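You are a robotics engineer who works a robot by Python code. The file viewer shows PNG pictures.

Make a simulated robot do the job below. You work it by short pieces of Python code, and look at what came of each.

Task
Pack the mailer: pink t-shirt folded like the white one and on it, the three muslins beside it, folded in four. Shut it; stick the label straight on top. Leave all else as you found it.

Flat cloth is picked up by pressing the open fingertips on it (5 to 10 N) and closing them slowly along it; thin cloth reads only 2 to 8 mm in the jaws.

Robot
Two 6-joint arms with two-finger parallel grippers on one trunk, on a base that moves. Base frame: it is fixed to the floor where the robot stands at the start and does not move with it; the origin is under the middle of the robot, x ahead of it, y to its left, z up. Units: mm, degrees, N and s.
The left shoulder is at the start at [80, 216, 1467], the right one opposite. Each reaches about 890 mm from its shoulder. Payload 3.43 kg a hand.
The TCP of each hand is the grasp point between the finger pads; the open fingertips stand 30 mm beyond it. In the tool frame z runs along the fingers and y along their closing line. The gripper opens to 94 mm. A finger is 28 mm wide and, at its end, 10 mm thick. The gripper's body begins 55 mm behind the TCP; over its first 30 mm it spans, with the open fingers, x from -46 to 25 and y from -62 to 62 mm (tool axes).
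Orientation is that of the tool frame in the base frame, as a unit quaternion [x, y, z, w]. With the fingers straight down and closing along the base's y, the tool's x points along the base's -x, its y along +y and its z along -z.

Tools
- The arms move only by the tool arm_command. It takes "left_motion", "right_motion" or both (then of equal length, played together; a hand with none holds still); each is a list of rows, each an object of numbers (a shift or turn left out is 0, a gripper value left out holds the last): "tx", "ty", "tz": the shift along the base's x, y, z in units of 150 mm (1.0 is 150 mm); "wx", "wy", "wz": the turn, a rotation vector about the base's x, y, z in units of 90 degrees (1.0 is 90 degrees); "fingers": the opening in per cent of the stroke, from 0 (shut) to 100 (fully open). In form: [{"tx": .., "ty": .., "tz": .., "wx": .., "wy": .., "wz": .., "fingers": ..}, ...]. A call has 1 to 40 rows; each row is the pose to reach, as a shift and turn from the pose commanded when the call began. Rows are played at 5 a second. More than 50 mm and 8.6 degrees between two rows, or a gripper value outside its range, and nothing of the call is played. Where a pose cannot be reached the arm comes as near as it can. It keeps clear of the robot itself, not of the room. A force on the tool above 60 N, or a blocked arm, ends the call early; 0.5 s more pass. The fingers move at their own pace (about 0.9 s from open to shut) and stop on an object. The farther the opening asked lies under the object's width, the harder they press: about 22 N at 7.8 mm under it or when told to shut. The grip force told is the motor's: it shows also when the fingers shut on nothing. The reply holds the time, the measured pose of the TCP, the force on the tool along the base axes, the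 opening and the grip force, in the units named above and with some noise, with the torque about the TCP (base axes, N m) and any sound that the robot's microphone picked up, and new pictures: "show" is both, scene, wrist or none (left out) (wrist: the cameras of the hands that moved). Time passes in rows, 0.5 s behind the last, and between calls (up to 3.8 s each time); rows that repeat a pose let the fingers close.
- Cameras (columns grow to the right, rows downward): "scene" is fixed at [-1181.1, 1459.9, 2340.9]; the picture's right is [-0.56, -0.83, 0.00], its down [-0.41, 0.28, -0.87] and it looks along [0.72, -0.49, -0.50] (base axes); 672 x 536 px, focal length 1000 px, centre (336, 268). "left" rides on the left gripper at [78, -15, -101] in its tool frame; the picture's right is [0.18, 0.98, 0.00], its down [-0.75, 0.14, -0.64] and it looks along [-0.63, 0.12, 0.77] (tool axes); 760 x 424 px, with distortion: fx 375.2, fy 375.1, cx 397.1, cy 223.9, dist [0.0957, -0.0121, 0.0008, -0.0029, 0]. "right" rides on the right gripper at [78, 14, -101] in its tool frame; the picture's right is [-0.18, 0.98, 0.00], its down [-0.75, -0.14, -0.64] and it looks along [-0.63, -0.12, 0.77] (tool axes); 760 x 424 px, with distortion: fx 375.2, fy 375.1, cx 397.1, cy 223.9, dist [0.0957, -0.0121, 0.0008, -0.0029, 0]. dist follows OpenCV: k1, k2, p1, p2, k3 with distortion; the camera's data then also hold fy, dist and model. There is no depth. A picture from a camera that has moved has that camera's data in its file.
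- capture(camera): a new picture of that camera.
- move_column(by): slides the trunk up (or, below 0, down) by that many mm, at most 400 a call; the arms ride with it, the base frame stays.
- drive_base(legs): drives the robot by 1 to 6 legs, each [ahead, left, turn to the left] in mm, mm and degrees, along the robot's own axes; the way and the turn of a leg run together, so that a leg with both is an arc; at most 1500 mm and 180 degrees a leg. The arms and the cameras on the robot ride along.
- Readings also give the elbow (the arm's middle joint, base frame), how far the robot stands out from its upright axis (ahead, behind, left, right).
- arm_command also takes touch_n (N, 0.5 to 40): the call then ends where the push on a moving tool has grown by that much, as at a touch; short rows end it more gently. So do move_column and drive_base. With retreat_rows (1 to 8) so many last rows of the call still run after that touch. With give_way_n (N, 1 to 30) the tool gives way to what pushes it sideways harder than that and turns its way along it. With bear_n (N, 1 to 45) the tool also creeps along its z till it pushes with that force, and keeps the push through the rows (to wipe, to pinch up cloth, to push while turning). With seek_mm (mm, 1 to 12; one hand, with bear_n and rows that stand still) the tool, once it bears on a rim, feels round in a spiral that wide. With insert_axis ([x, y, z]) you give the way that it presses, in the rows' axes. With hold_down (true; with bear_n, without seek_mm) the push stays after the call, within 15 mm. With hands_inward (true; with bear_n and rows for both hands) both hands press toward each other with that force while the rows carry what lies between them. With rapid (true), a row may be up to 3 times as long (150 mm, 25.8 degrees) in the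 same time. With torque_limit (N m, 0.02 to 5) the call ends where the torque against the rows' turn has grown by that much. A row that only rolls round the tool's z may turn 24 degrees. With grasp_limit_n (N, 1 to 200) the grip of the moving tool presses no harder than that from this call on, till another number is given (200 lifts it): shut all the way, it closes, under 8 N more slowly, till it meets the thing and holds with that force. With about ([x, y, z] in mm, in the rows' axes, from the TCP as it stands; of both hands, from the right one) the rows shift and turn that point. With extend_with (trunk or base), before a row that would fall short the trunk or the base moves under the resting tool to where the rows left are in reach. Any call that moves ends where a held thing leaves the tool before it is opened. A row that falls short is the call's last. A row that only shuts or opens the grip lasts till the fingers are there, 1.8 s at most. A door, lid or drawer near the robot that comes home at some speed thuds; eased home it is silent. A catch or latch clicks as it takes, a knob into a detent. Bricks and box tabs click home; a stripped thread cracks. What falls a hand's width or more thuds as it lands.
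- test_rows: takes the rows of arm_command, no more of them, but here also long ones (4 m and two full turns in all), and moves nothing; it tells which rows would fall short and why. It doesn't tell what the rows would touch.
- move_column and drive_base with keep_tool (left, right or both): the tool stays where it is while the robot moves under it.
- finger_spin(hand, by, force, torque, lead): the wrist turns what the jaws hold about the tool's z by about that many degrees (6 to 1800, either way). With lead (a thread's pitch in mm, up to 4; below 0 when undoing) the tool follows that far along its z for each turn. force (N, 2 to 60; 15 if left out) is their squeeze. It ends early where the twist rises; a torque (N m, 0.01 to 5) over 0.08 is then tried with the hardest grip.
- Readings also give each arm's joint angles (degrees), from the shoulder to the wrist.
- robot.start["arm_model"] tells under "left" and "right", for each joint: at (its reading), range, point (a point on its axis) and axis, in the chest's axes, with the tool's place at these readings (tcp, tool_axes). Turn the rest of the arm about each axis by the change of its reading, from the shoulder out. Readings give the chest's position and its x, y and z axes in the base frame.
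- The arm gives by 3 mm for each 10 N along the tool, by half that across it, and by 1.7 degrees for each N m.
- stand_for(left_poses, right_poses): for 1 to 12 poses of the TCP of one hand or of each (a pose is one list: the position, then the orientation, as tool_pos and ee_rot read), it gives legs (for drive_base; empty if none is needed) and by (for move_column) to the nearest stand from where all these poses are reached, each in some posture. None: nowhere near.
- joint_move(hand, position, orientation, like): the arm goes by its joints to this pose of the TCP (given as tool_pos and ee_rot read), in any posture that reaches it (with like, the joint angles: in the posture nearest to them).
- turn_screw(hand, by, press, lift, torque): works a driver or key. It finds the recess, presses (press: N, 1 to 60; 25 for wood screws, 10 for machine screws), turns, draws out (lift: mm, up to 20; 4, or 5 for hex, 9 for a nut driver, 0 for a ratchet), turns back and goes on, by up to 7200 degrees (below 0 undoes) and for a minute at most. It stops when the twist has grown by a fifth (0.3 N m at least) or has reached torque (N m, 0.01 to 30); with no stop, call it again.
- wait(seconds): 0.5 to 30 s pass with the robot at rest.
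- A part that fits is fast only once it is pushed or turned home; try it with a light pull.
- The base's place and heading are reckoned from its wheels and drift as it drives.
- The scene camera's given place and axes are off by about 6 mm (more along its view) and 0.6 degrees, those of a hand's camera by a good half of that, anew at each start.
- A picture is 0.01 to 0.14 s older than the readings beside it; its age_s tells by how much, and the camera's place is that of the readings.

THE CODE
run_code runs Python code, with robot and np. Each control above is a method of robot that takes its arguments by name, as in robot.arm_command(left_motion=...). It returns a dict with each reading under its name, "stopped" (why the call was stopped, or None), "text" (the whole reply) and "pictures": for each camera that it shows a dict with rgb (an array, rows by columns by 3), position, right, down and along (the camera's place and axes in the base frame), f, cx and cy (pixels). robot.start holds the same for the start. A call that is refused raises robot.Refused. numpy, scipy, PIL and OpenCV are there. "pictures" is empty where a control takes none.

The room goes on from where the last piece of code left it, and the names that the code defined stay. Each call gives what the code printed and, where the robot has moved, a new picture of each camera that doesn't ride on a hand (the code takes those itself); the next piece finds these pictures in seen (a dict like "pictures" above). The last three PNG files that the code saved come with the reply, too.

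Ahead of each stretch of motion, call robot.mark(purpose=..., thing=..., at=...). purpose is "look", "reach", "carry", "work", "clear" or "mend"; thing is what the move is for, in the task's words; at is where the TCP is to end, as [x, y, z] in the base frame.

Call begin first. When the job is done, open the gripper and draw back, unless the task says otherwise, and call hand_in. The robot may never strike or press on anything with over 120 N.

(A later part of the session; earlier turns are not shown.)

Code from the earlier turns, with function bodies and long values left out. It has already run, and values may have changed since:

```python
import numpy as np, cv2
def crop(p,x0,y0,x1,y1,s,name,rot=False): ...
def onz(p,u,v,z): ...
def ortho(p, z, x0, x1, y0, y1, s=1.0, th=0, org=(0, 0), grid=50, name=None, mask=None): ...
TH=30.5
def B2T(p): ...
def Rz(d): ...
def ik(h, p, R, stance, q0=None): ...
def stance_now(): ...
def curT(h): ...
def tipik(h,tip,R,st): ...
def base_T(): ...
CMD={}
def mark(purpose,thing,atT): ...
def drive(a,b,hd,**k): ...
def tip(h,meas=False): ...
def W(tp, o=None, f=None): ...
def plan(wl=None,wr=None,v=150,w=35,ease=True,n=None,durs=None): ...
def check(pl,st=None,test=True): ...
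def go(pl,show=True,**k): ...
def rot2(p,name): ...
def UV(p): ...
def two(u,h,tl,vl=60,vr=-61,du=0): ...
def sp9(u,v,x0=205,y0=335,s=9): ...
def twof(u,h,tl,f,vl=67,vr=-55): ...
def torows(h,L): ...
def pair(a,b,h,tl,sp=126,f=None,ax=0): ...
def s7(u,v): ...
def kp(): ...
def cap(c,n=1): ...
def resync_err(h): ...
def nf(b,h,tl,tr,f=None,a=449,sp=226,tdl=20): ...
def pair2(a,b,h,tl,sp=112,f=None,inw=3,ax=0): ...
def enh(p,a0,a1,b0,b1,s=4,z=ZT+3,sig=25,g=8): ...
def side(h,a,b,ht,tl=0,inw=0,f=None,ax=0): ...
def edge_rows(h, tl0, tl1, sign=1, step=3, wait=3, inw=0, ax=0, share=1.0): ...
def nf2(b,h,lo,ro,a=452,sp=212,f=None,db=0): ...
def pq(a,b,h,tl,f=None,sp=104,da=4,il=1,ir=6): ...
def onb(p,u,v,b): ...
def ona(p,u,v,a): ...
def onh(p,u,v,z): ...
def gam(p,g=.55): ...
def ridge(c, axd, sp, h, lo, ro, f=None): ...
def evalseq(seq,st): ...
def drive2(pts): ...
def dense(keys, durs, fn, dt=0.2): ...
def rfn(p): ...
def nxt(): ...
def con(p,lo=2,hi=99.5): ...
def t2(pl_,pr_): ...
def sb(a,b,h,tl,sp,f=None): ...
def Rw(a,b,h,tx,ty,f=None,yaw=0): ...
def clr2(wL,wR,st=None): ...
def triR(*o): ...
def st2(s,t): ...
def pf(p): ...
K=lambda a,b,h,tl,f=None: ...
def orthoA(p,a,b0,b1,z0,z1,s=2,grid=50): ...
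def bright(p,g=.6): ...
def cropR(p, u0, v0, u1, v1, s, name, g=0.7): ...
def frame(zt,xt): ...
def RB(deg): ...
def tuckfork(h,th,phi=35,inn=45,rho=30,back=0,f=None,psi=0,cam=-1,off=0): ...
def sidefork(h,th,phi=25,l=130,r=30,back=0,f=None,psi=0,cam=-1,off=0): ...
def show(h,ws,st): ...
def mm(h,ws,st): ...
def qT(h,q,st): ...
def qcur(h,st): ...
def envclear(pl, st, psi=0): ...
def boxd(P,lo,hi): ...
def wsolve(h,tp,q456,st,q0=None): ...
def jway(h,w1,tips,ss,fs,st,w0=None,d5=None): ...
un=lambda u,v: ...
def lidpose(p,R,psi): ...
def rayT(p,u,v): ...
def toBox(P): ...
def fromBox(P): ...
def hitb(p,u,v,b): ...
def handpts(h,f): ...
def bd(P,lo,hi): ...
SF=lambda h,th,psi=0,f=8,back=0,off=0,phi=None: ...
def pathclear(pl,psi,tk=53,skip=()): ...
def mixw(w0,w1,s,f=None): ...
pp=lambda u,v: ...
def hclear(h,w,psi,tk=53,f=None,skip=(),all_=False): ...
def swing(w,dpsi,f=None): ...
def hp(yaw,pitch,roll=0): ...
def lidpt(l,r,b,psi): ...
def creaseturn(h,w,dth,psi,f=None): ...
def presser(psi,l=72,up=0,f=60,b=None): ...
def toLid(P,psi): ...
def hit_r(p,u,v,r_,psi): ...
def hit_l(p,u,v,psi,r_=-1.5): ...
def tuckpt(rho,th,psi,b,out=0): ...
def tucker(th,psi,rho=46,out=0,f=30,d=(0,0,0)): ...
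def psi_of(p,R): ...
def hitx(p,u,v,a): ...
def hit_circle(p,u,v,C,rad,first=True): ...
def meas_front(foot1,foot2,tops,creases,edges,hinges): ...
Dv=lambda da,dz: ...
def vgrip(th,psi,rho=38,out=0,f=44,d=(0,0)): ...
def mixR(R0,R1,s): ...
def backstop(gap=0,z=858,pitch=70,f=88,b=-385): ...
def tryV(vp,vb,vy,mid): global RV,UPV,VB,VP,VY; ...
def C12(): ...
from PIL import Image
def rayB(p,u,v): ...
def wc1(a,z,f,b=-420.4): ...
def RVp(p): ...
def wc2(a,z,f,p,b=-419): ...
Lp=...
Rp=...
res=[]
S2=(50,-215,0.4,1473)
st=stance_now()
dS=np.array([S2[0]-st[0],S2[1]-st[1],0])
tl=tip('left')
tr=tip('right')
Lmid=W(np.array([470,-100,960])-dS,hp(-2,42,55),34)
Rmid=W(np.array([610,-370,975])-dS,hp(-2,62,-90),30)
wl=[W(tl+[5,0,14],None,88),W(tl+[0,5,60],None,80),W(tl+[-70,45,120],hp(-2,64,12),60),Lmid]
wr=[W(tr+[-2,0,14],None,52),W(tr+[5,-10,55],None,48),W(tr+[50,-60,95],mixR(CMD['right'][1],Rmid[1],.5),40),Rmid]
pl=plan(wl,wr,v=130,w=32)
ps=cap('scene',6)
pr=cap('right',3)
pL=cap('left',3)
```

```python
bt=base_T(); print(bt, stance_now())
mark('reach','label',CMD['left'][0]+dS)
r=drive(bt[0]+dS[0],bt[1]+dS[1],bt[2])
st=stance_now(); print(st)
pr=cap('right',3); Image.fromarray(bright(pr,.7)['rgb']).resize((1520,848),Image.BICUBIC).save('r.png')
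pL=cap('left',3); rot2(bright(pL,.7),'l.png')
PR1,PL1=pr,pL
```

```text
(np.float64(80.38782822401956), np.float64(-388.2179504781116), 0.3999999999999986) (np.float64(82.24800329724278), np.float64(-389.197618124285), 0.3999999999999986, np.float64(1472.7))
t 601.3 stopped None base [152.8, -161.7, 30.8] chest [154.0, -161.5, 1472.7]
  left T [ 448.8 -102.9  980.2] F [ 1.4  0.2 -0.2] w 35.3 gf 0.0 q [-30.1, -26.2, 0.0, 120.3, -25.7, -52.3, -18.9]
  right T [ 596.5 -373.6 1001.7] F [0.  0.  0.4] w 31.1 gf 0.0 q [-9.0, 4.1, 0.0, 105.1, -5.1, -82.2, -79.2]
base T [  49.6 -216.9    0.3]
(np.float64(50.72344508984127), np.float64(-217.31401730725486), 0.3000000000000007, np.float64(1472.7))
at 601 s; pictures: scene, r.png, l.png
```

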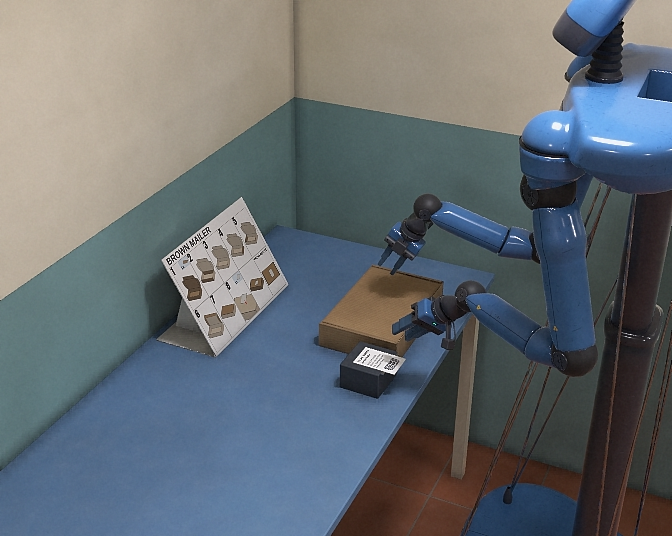

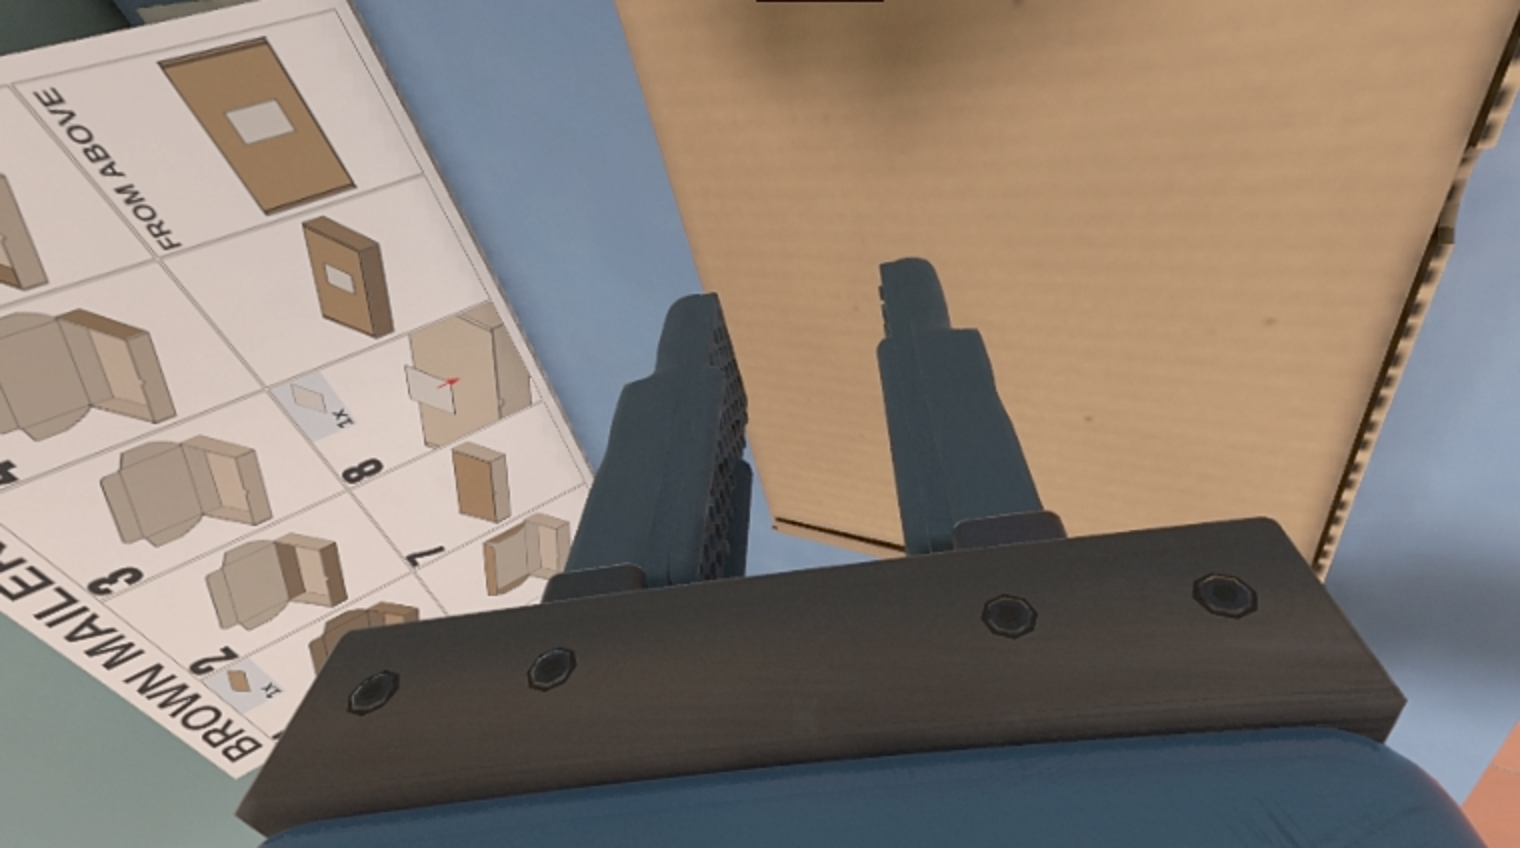

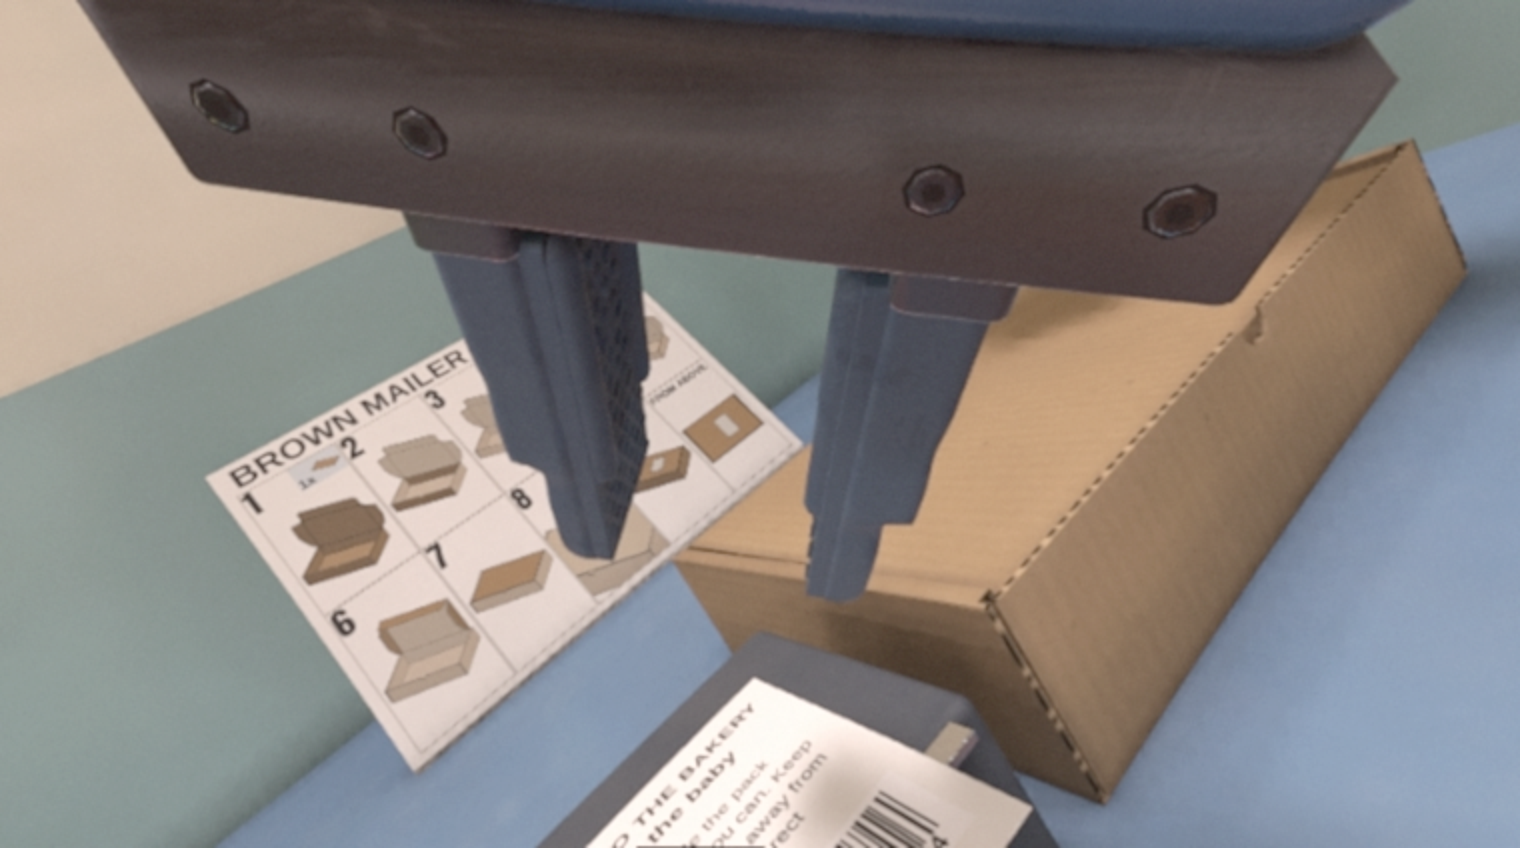

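```python
pL=PL1
for nm,(u,v),zs in [('lab FR',(755,678),(862,868,874)),('lab NR',(1032,808),(862,868,874)),('plate',(953,722),(862,868)),('plate',(975,733),(862,868)),('disp FR',(761,631),(862,868)),('disp NR',(965,695),(862,868)),('box NL top',(990,597),(872,)),('box NL bot',(1105,803),(801,)),('box NR top',(1413,140),(872,)),('box NR bot',(1466,268),(801,)),('box FL top',(675,558),(872,875))]:
    print(nm,[onh(pL,u,v,z).round(1) for z in zs])
ps=cap('scene',10); PS1=ps
# scene points
def sp(u,v): return (330+(u+.5)/14-.5,332+(v+.5)/14-.5)
for nm,(u,v) in dict(FR=(497,205),NR=(1070,372),NL=(903,602),FL=(315,427),dFR=(425,128),dFL=(143,455),dNL=(680,610),boxNL=(930,170)).items():
    print(nm,[B2T(onz(ps,*sp(u,v),z)).round(1) for z in (862,868,872)])
for nm,(u,v) in dict(dFLb=(143,772),dNLb=(675,935)).items(): print(nm,B2T(onz(ps,*sp(u,v),801)).round(1))
cropR(pL,520,560,1160,848,4,'l.png',g=.9)
ortho(bright(PR1,.8),874,480,760,-560,-150,s=3,th=TH,name='o.png')
```

```text
lab FR [array([ 593.2, -133.7,  862. ]), array([ 582.4, -129.9,  868. ]), array([ 571.6, -126.1,  874. ])]
lab NR [array([ 467.2, -128. ,  862. ]), array([ 461.7, -124.5,  868. ]), array([ 456.2, -120.9,  874. ])]
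plate [array([ 500.9, -142.5,  862. ]), array([ 494. , -138.3,  868. ])]
plate [array([ 492.5, -141.5,  862. ]), array([ 486. , -137.4,  868. ])]
disp FR [array([ 616.2, -155.1,  862. ]), array([ 604.5, -150.4,  868. ])]
disp NR [array([ 503.4, -152.1,  862. ]), array([ 496.4, -147.5,  868. ])]
box NL top [array([ 508.3, -181.7,  872. ])]
box NL bot [array([ 503.5, -175.1,  801. ])]
box NR top [array([ 497.5, -536. ,  872. ])]
box NR bot [array([ 497.6, -533.2,  801. ])]
box FL top [array([ 731.5, -180.9,  872. ]), array([ 722.6, -177.8,  875. ])]
FR [array([ 573.8, -123.8,  862. ]), array([ 570.3, -115.8,  868. ]), array([ 568. , -110.5,  872. ])]
NR [array([ 457.3, -119.3,  862. ]), array([ 454.4, -111.3,  868. ]), array([ 452.4, -105.9,  872. ])]
NL [array([457.9, -40.6, 862. ]), array([454.9, -32.9, 868. ]), array([452.9, -27.7, 872. ])]
FL [array([575. , -44.7, 862. ]), array([571.5, -37. , 868. ]), array([569.2, -31.9, 872. ])]
dFR [array([ 596.3, -141.4,  862. ]), array([ 592.7, -133.3,  868. ]), array([ 590.3, -127.9,  872. ])]
dFL [array([599.5, -23.5, 862. ]), array([596. , -15.9, 868. ]), array([593.6, -10.8, 872. ])]
dNL [array([492.9, -21.4, 862. ]), array([489.8, -13.8, 868. ]), array([487.7,  -8.7, 872. ])]
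boxNL [array([ 505.3, -168.9,  862. ]), array([ 502.1, -160.7,  868. ]), array([ 500. , -155.2,  872. ])]
dFLb [593.7 -11.2 801. ]
dNLb [486.8  -7.9 801. ]
at 601 s; pictures: l.png, o.png
```

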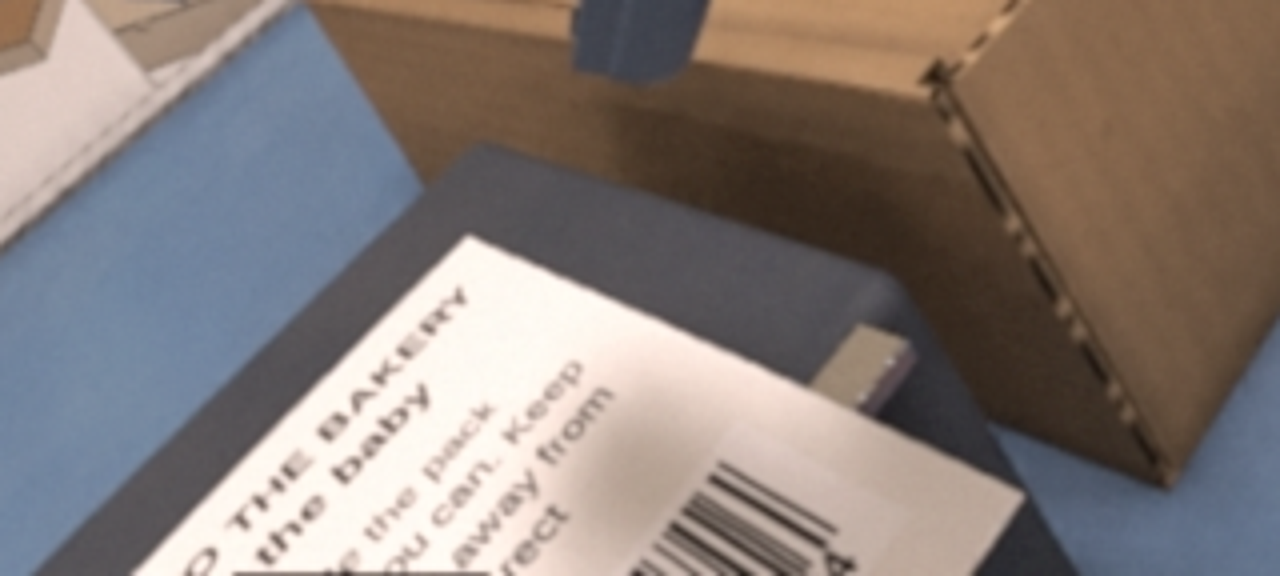

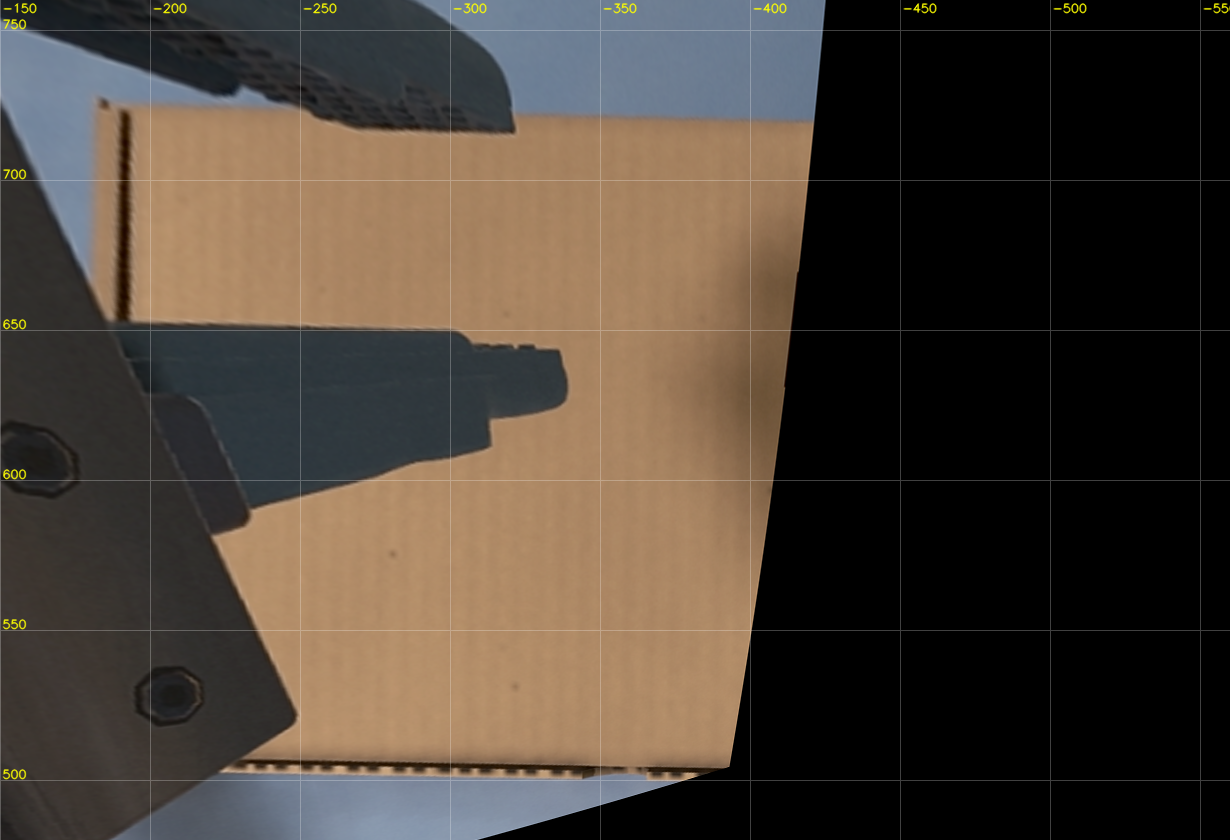

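```python
LY=-2.5
Rg=hp(LY,0,90)
pre=np.array([441,-82.4,871.5])
wl=[W([447,-91,922],hp(LY,24,74),30),W([440,-84,886],hp(LY,7,86),26),W(pre,Rg,24)]
pl=plan(wl=wl,v=110,w=30); check(pl)
for (p_,R,f) in pl['left']:
    q=ik('left',p_,R,st)[0]; t=p_+30*R[:,2]; print(t.round(),np.round(q),(t-R[:,1]*(f/2+10)).round())
mark('reach','label',pre-30*Rg[:,2])
r=go(pl)
pL=cap('left',4); PL2=pL; rot2(bright(pL,.7),'l.png')
ps=cap('scene',6); crop(bright(ps,.8),330,310,470,410,9,'s.png')
```

```text
left N 11 min margin 28 at 0 max step 12.9 5.7
min arm clearance 214 at 0
every row is in reach
[ 468. -102.  957.] [-31. -27. 119. -29. -50. -17.] [ 453. -117.  940.]
[ 462. -100.  950.] [-33. -29. 117. -36. -45. -13.] [ 448. -112.  931.]
[456. -97. 942.] [-35. -31. 114. -45. -41.  -8.] [ 443. -107.  922.]
[452. -94. 933.] [-37. -32. 110. -56. -37.  -0.] [ 440. -103.  913.]
[448. -92. 925.] [-38. -32. 106. -68. -34.   8.] [437. -99. 903.]
[445. -89. 916.] [-40. -32. 101. -83. -35.  20.] [436. -95. 893.]
[443. -87. 906.] [-42. -31.  95. -97. -38.  32.] [436. -91. 883.]
[441. -85. 896.] [ -43.  -29.   88. -108.  -42.   41.] [436. -88. 873.]
[440. -84. 886.] [ -43.  -26.   80. -119.  -47.   49.] [437. -85. 863.]
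[440. -83. 876.] [ -43.  -23.   71. -126.  -54.   54.] [440. -83. 854.]
[441. -82. 872.] [ -43.  -21.   66. -130.  -57.   57.] [441. -82. 850.]
t 604.0 stopped None base [153.1, -161.9, 30.8] chest [155.0, -163.2, 1472.7]
  left T [411.2 -83.1 871.6] F [4.3 1.4 3.4] w 23.1 gf 0.0 q [-43.2, -21.0, 0.0, 66.4, -129.5, -57.1, 56.6]
  right T [ 596.7 -375.1 1001.4] F [0.1 0.3 0.4] w 31.1 gf 0.1 q [-9.0, 4.1, 0.0, 105.1, -5.1, -82.2, -79.2]
  >> ["left joints allow a turn about the tool's z of: [230.0, -110.0]"]
at 604 s; pictures: scene, l.png, s.png
```

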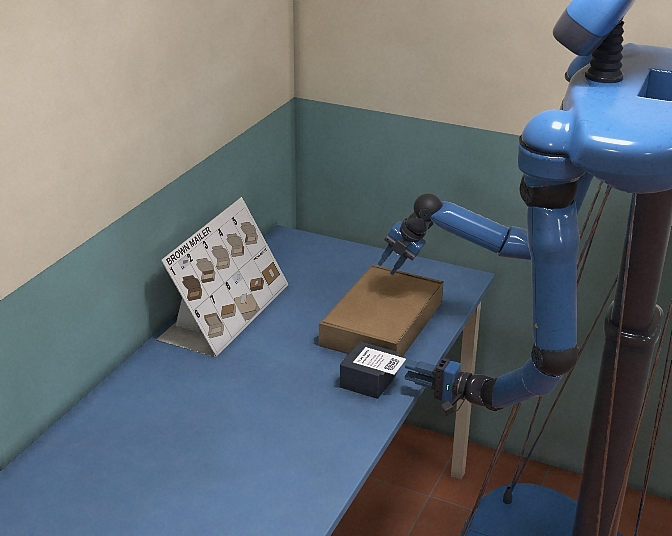

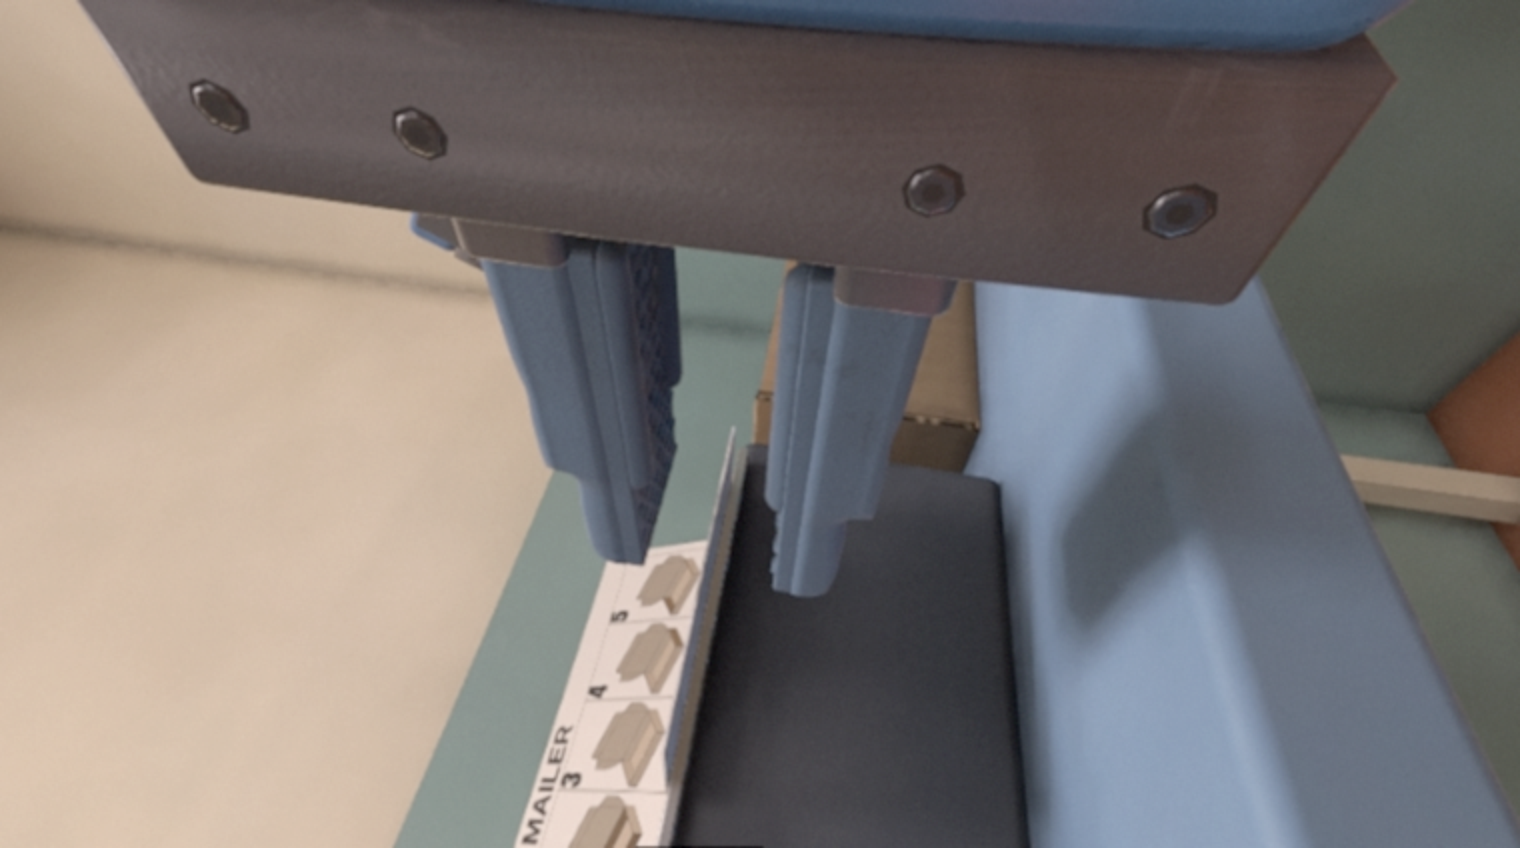

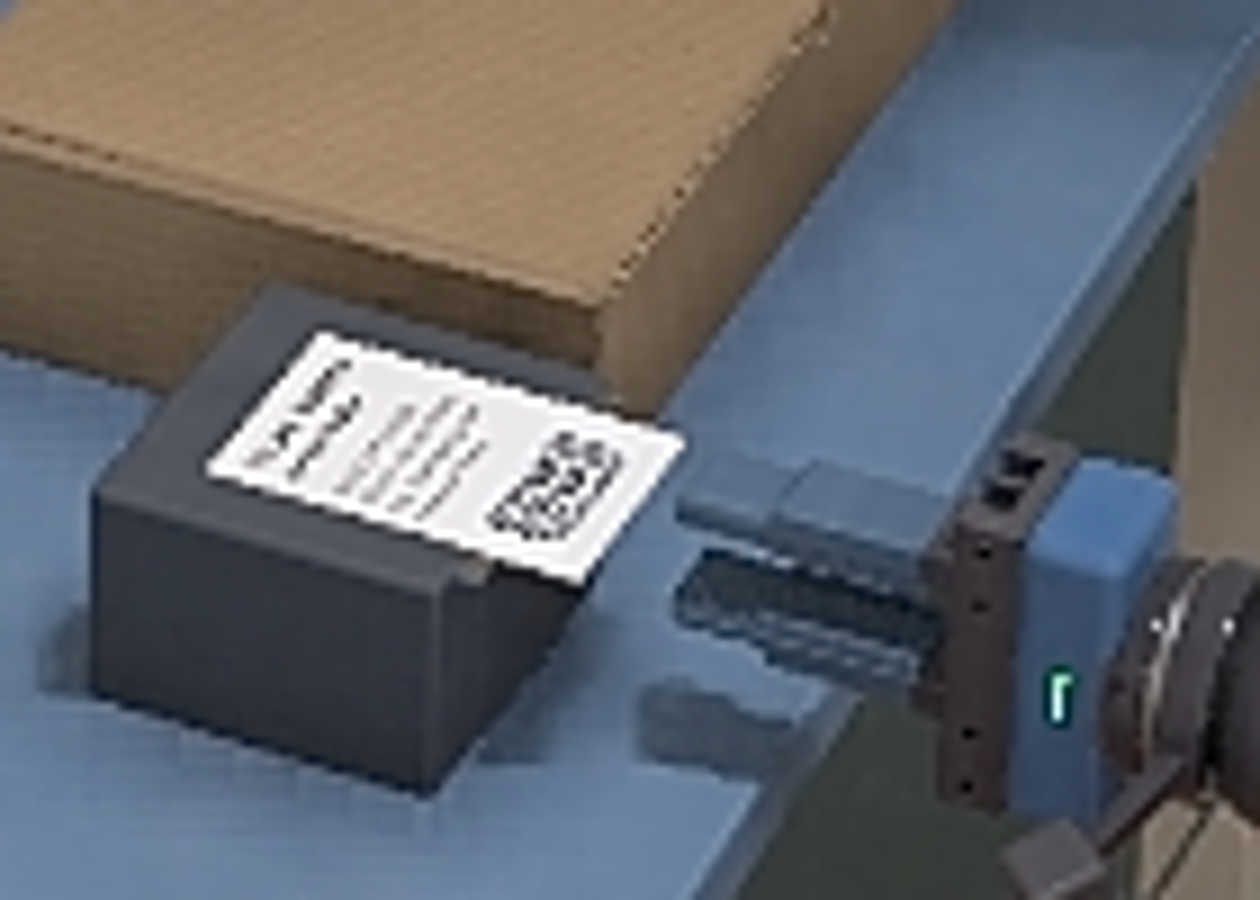

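```python
cropR(PL2,560,380,900,848,6,'l.png',g=.8)
print('NR',triR((PL1,1032,808),(PL2,734,426)))
print('NR on a',ona(PL2,734,426,458.5),'NL',ona(PL2,666,752,462), ona(PL2,666,752,460),ona(PL2,666,752,464))
print('disp top NR',ona(PL2,750,445,493), 'disp bottom NR',ona(PL2,999,483,493), onh(PL2,999,483,801))
print('tips: upper inner',ona(PL2,645,562,441.5),'lower inner',ona(PL2,774,590,441.5))
print(B2T(PL2['position']), tip('left',True), curT('left')[1].round(3).tolist())
```

```text
NR (array([ 455.5, -120. ,  875.1]), [0.4, 0.4])
NR on a [ 458.5 -121.9  875.5] NL [462.  -45.  874.6] [460.  -44.4 874.3] [464.  -45.6 874.8]
disp top NR [ 493.  -144.2  873.8] disp bottom NR [ 493.  -144.1  800.8] [ 492.3 -143.6  801. ]
tips: upper inner [441.5 -71.  884. ] lower inner [441.5 -69.8 859. ]
[313.5  -0.9 856.5] [441.2 -84.4 871.6] [[0.043, 0.0, 0.999], [0.999, 0.0, -0.043], [0.0, 1.0, -0.0]]
at 604 s; pictures: l.png
```

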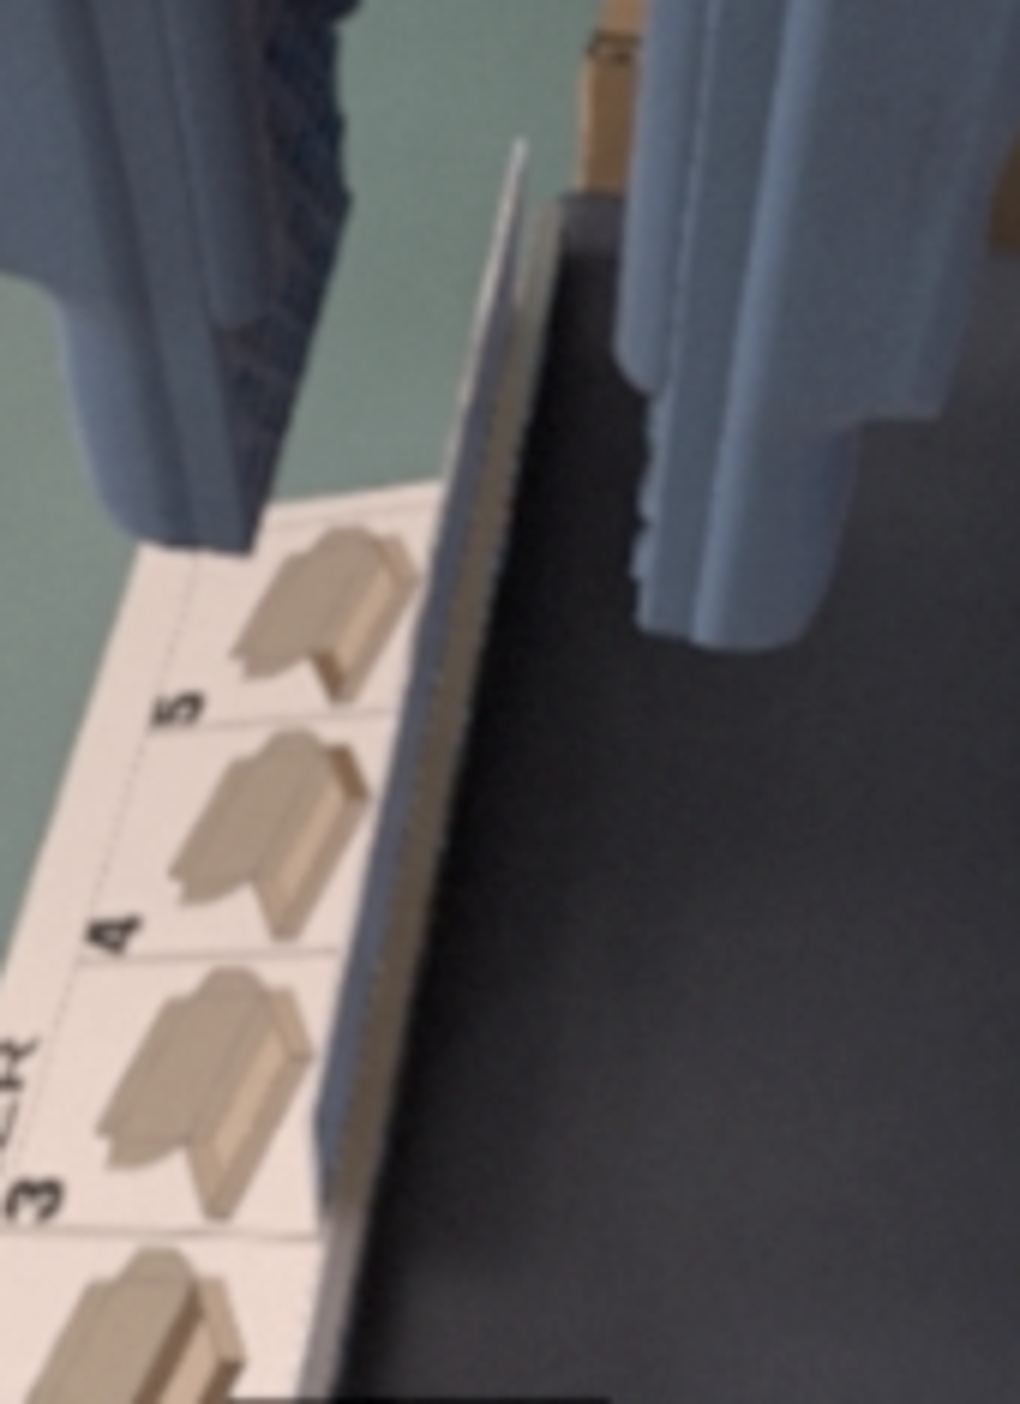

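```python
tg=tip('left')+(np.array([477.3,-83,874.7])-tip('left',True))
Rg=hp(-2.7,0,90)
pl=plan(wl=[W(tg-[22,-1,0],Rg,22),W(tg,Rg,14)],v=45)
mark('reach','label',tg-30*Rg[:,2])
last=pl['left'][-1]
pl['left']+= [(last[0],last[1],f) for f in (9,4,0,0,0)]
r=go(pl)
pL=cap('left',4); PL3=pL; rot2(bright(pL,.7),'l.png')
ps=cap('scene',6); crop(bright(ps,.8),330,310,470,410,9,'s.png')
print(tip('left',True))
```

```text
t 607.8 stopped None base [153.1, -161.9, 30.8] chest [155.1, -163.2, 1472.7]
  left T [447.4 -81.2 875.8] F [3.4 1.8 5.5] w 0.3 gf 21.9 q [-31.3, -18.1, 0.0, 65.6, -141.9, -49.5, 62.9]
  right T [ 596.7 -375.1 1001.4] F [0.2 0.3 0.4] w 31.1 gf 0.0 q [-9.0, 4.1, 0.0, 105.1, -5.1, -82.2, -79.2]
  >> ["left joints allow a turn about the tool's z of: [230.0, -110.0]"]
[477.4 -82.7 875.9]
at 608 s; pictures: scene, l.png, s.png
```

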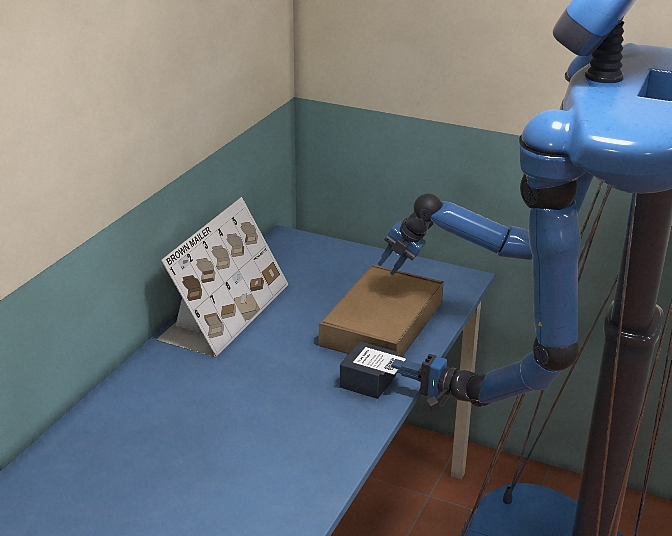

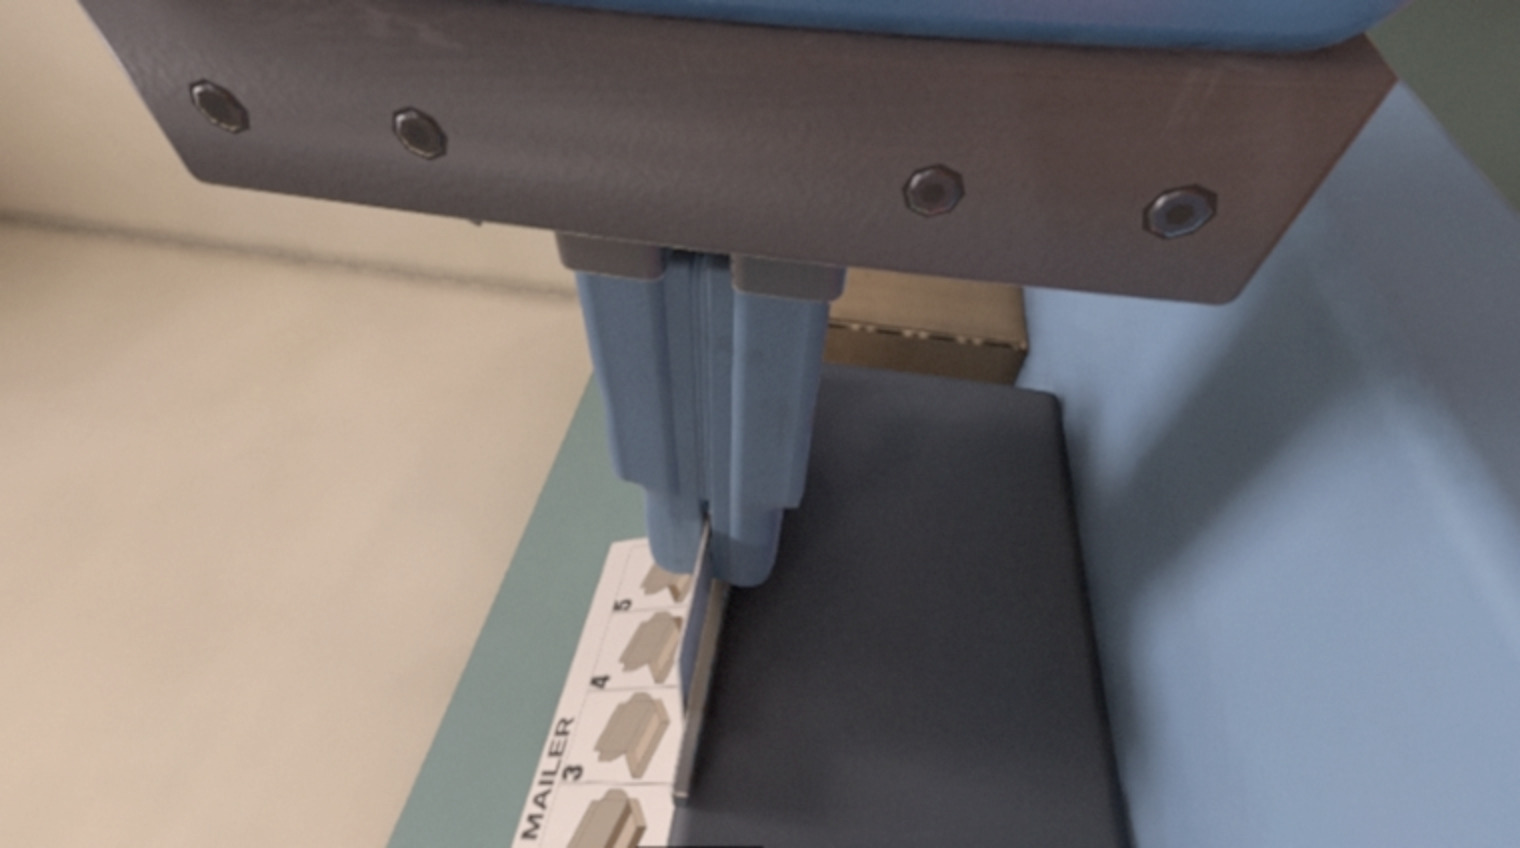

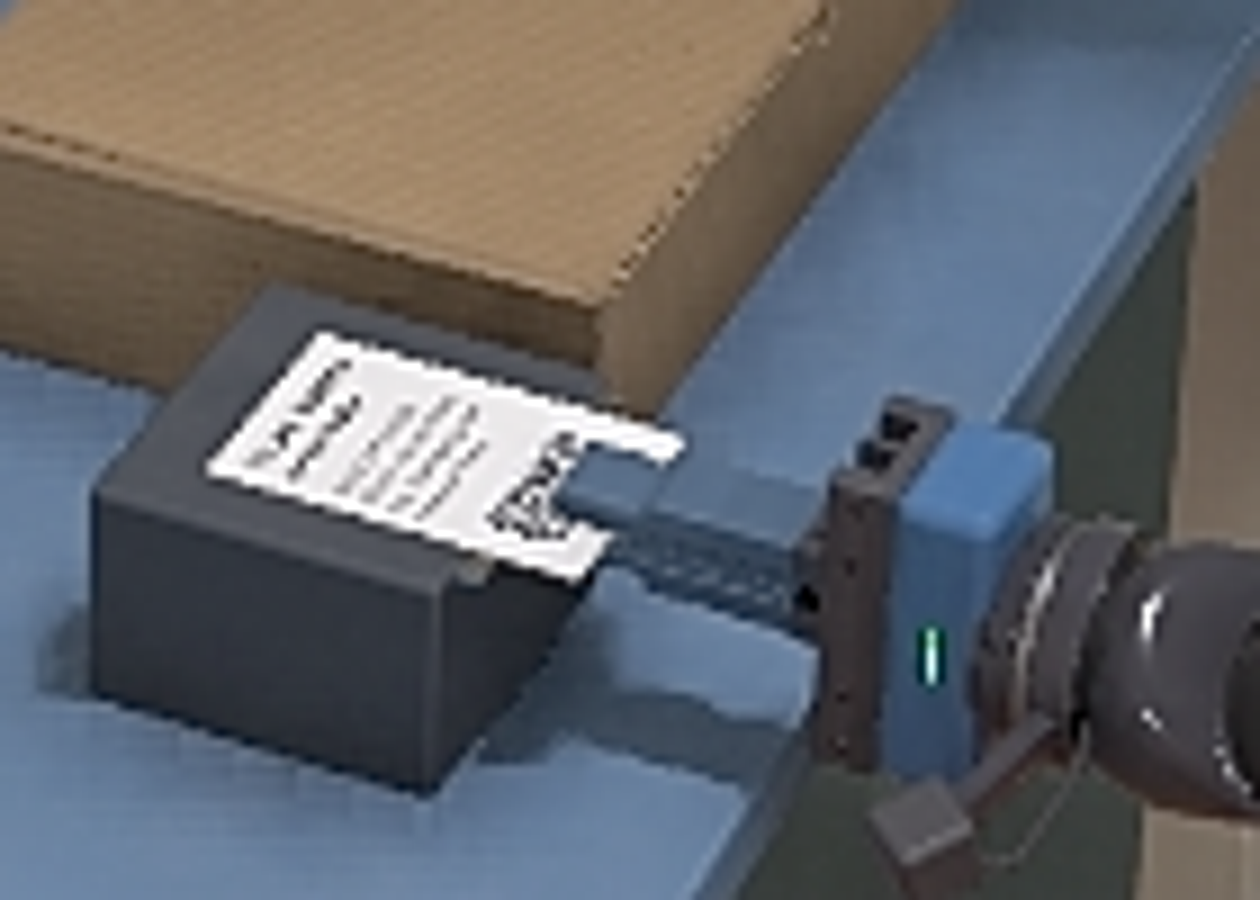

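```python
t0=tip('left'); LD=Rz(-2.7)@np.array([1.,0,0])
def peel(ph,sl=0): 
    return W(t0+LD*(94*(1-np.cos(np.radians(ph)))+sl)+[0,0,94*np.sin(np.radians(ph))],hp(-2.7,ph,90),0)
wl=[peel(6,.7),peel(12,1.2),peel(18,1.5)]
pl=plan(wl=wl,v=20,w=12); check(pl)
mark('work','label',wl[-1][0]-30*wl[-1][1][:,2])
r=go(pl,touch_n=9)
pL=cap('left',4); PL4=pL; rot2(bright(pL,.7),'l.png')
ps=cap('scene',6); crop(bright(ps,.8),330,310,470,410,9,'s.png')
print(tip('left',True))
```

```text
left N 10 min margin 23 at 0 max step 4.5 2.1
min arm clearance 246 at 9
every row is in reach
t 610.3 stopped None base [153.1, -161.9, 30.8] chest [155.4, -163.1, 1472.7]
  left T [454.7 -81.9 912.5] F [3.4 0.2 0.6] w 0.3 gf 22.1 q [-28.7, -26.8, 0.0, 93.9, -97.5, -24.7, 16.5]
  right T [ 596.8 -375.2 1001.3] F [-0.1  0.3  0.3] w 31.1 gf 0.0 q [-9.0, 4.1, 0.0, 105.1, -5.1, -82.2, -79.2]
  >> ["left joints allow a turn about the tool's z of: [190.0, -150.0]"]
[483.2 -83.2 903.4]
at 610 s; pictures: scene, l.png, s.png
```

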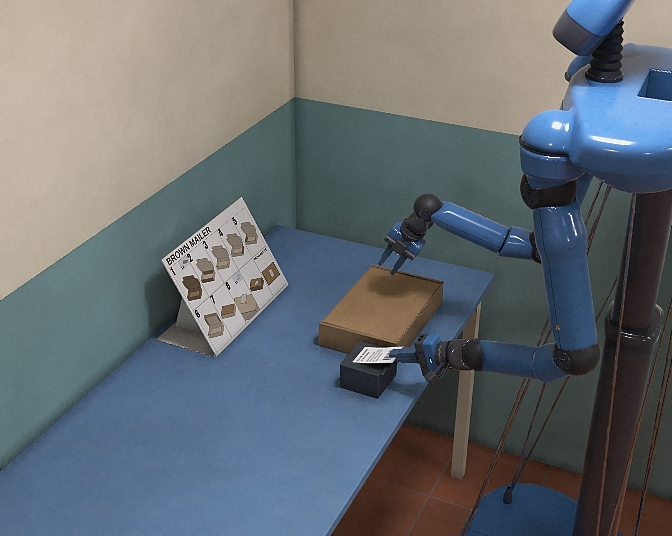

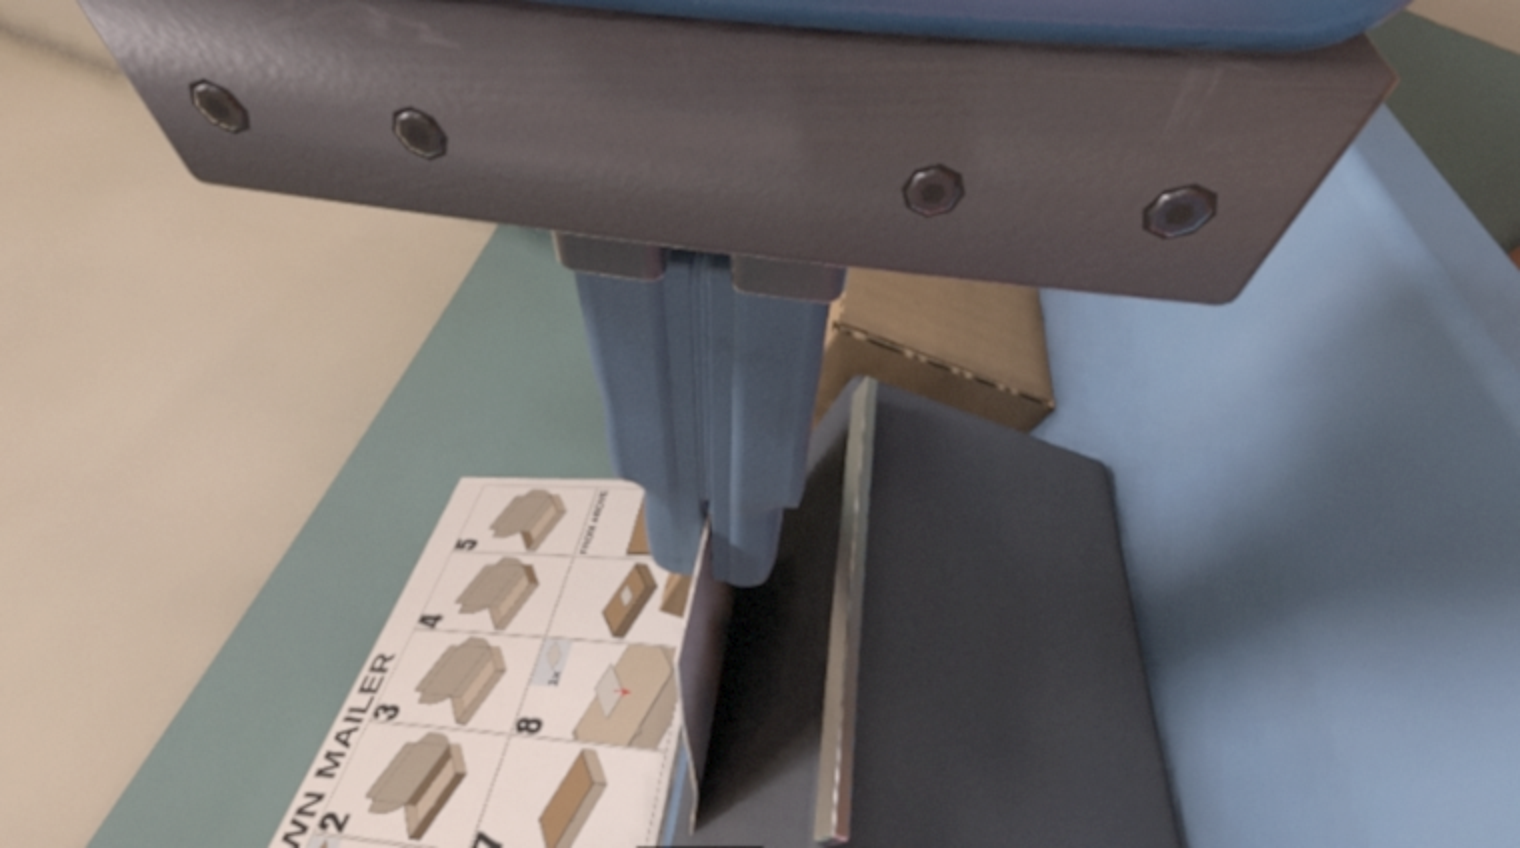

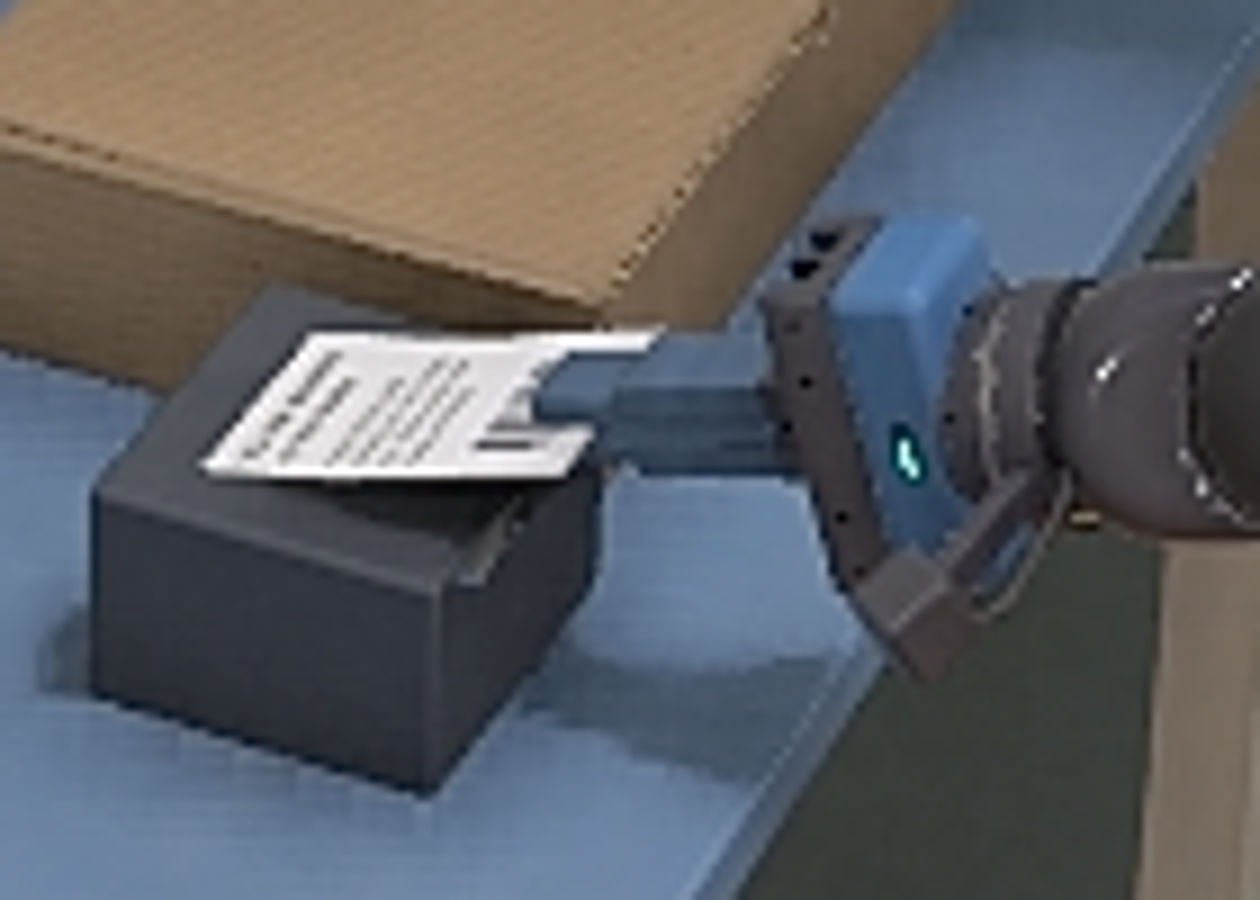

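```python
t0=tip('left'); tr=tip('right')
BY=-1.4
hov=np.array([577,-355.5,922])
wl=[W(t0+[0,0,22],hp(-2.7,16,90),0),W([497,-125,942],hp(-2.5,14,90),0),W([560,-300,938],hp(-1.8,13,90),0),W(hov,hp(BY,13,90),0)]
Rr=hp(BY,70,-90); rh=np.array([668,-398,955])
wr=[W(tr+(rh-tr)*s,mixR(CMD['right'][1],Rr,s),30*(1-s)) for s in (.08,.3,.85,1)]
pl=plan(wl,wr,v=110,w=25); check(pl)
mark('carry','label',hov-30*wl[-1][1][:,2])
n1=3
r=go(pl)
pL=cap('left',4); PL5=pL; rot2(bright(pL,.7),'l.png')
pr=cap('right',4); PR5=pr; Image.fromarray(bright(pr,.8)['rgb']).resize((1520,848),Image.BICUBIC).save('r.png')
ps=cap('scene',6); crop(bright(ps,.8),310,240,480,400,7,'s.png')
print(tip('left',True),tip('right',True))
```

```text
left N 17 min margin 38 at 0 max step 24.4 1.2
right N 17 min margin 31 at 9 max step 6.7 0.7
min arm clearance 67 at 16
left hand would fall short: row 16, 17 (row 16: the arm would meet the robot's body; short by 19.0 mm and 0.0 degrees; no clear posture reaches the last pose from here; it does with the base 0.0 mm ahead and -100.0 to the left; it does with the tool turned by [-7.0, 13.0, 0.0] degrees about the base axes; with extend_with the robot looks for a place from which the rows are in reach)
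t 614.0 stopped None base [153.1, -161.9, 30.8] chest [155.2, -162.8, 1472.7]
  left T [ 541.  -329.4  938.7] F [ 2.  -0.4  3.3] w 0.3 gf 22.4 q [-56.9, 9.2, 0.0, 62.6, -86.7, -52.8, 12.9]
  right T [ 656.5 -398.8  983.3] F [-0.6  0.7  0.9] w 0.0 gf 17.0 q [-4.2, 16.2, 0.0, 87.7, -2.1, -83.6, -83.7]
  >> ["left hand out of reach, approached as far as the arm can: row 16 (row 16: the arm would meet the robot's body; short by 19.0 mm and 0.0 degrees)", "left joints allow a turn about the tool's z of: [180.0, -160.0]", "right joints allow a turn about the tool's z of: [250.0, -80.0]"]
[ 570.2 -330.2  931.8] [ 667.  -399.   955.2]
at 614 s; pictures: scene, l.png, r.png, s.png
```

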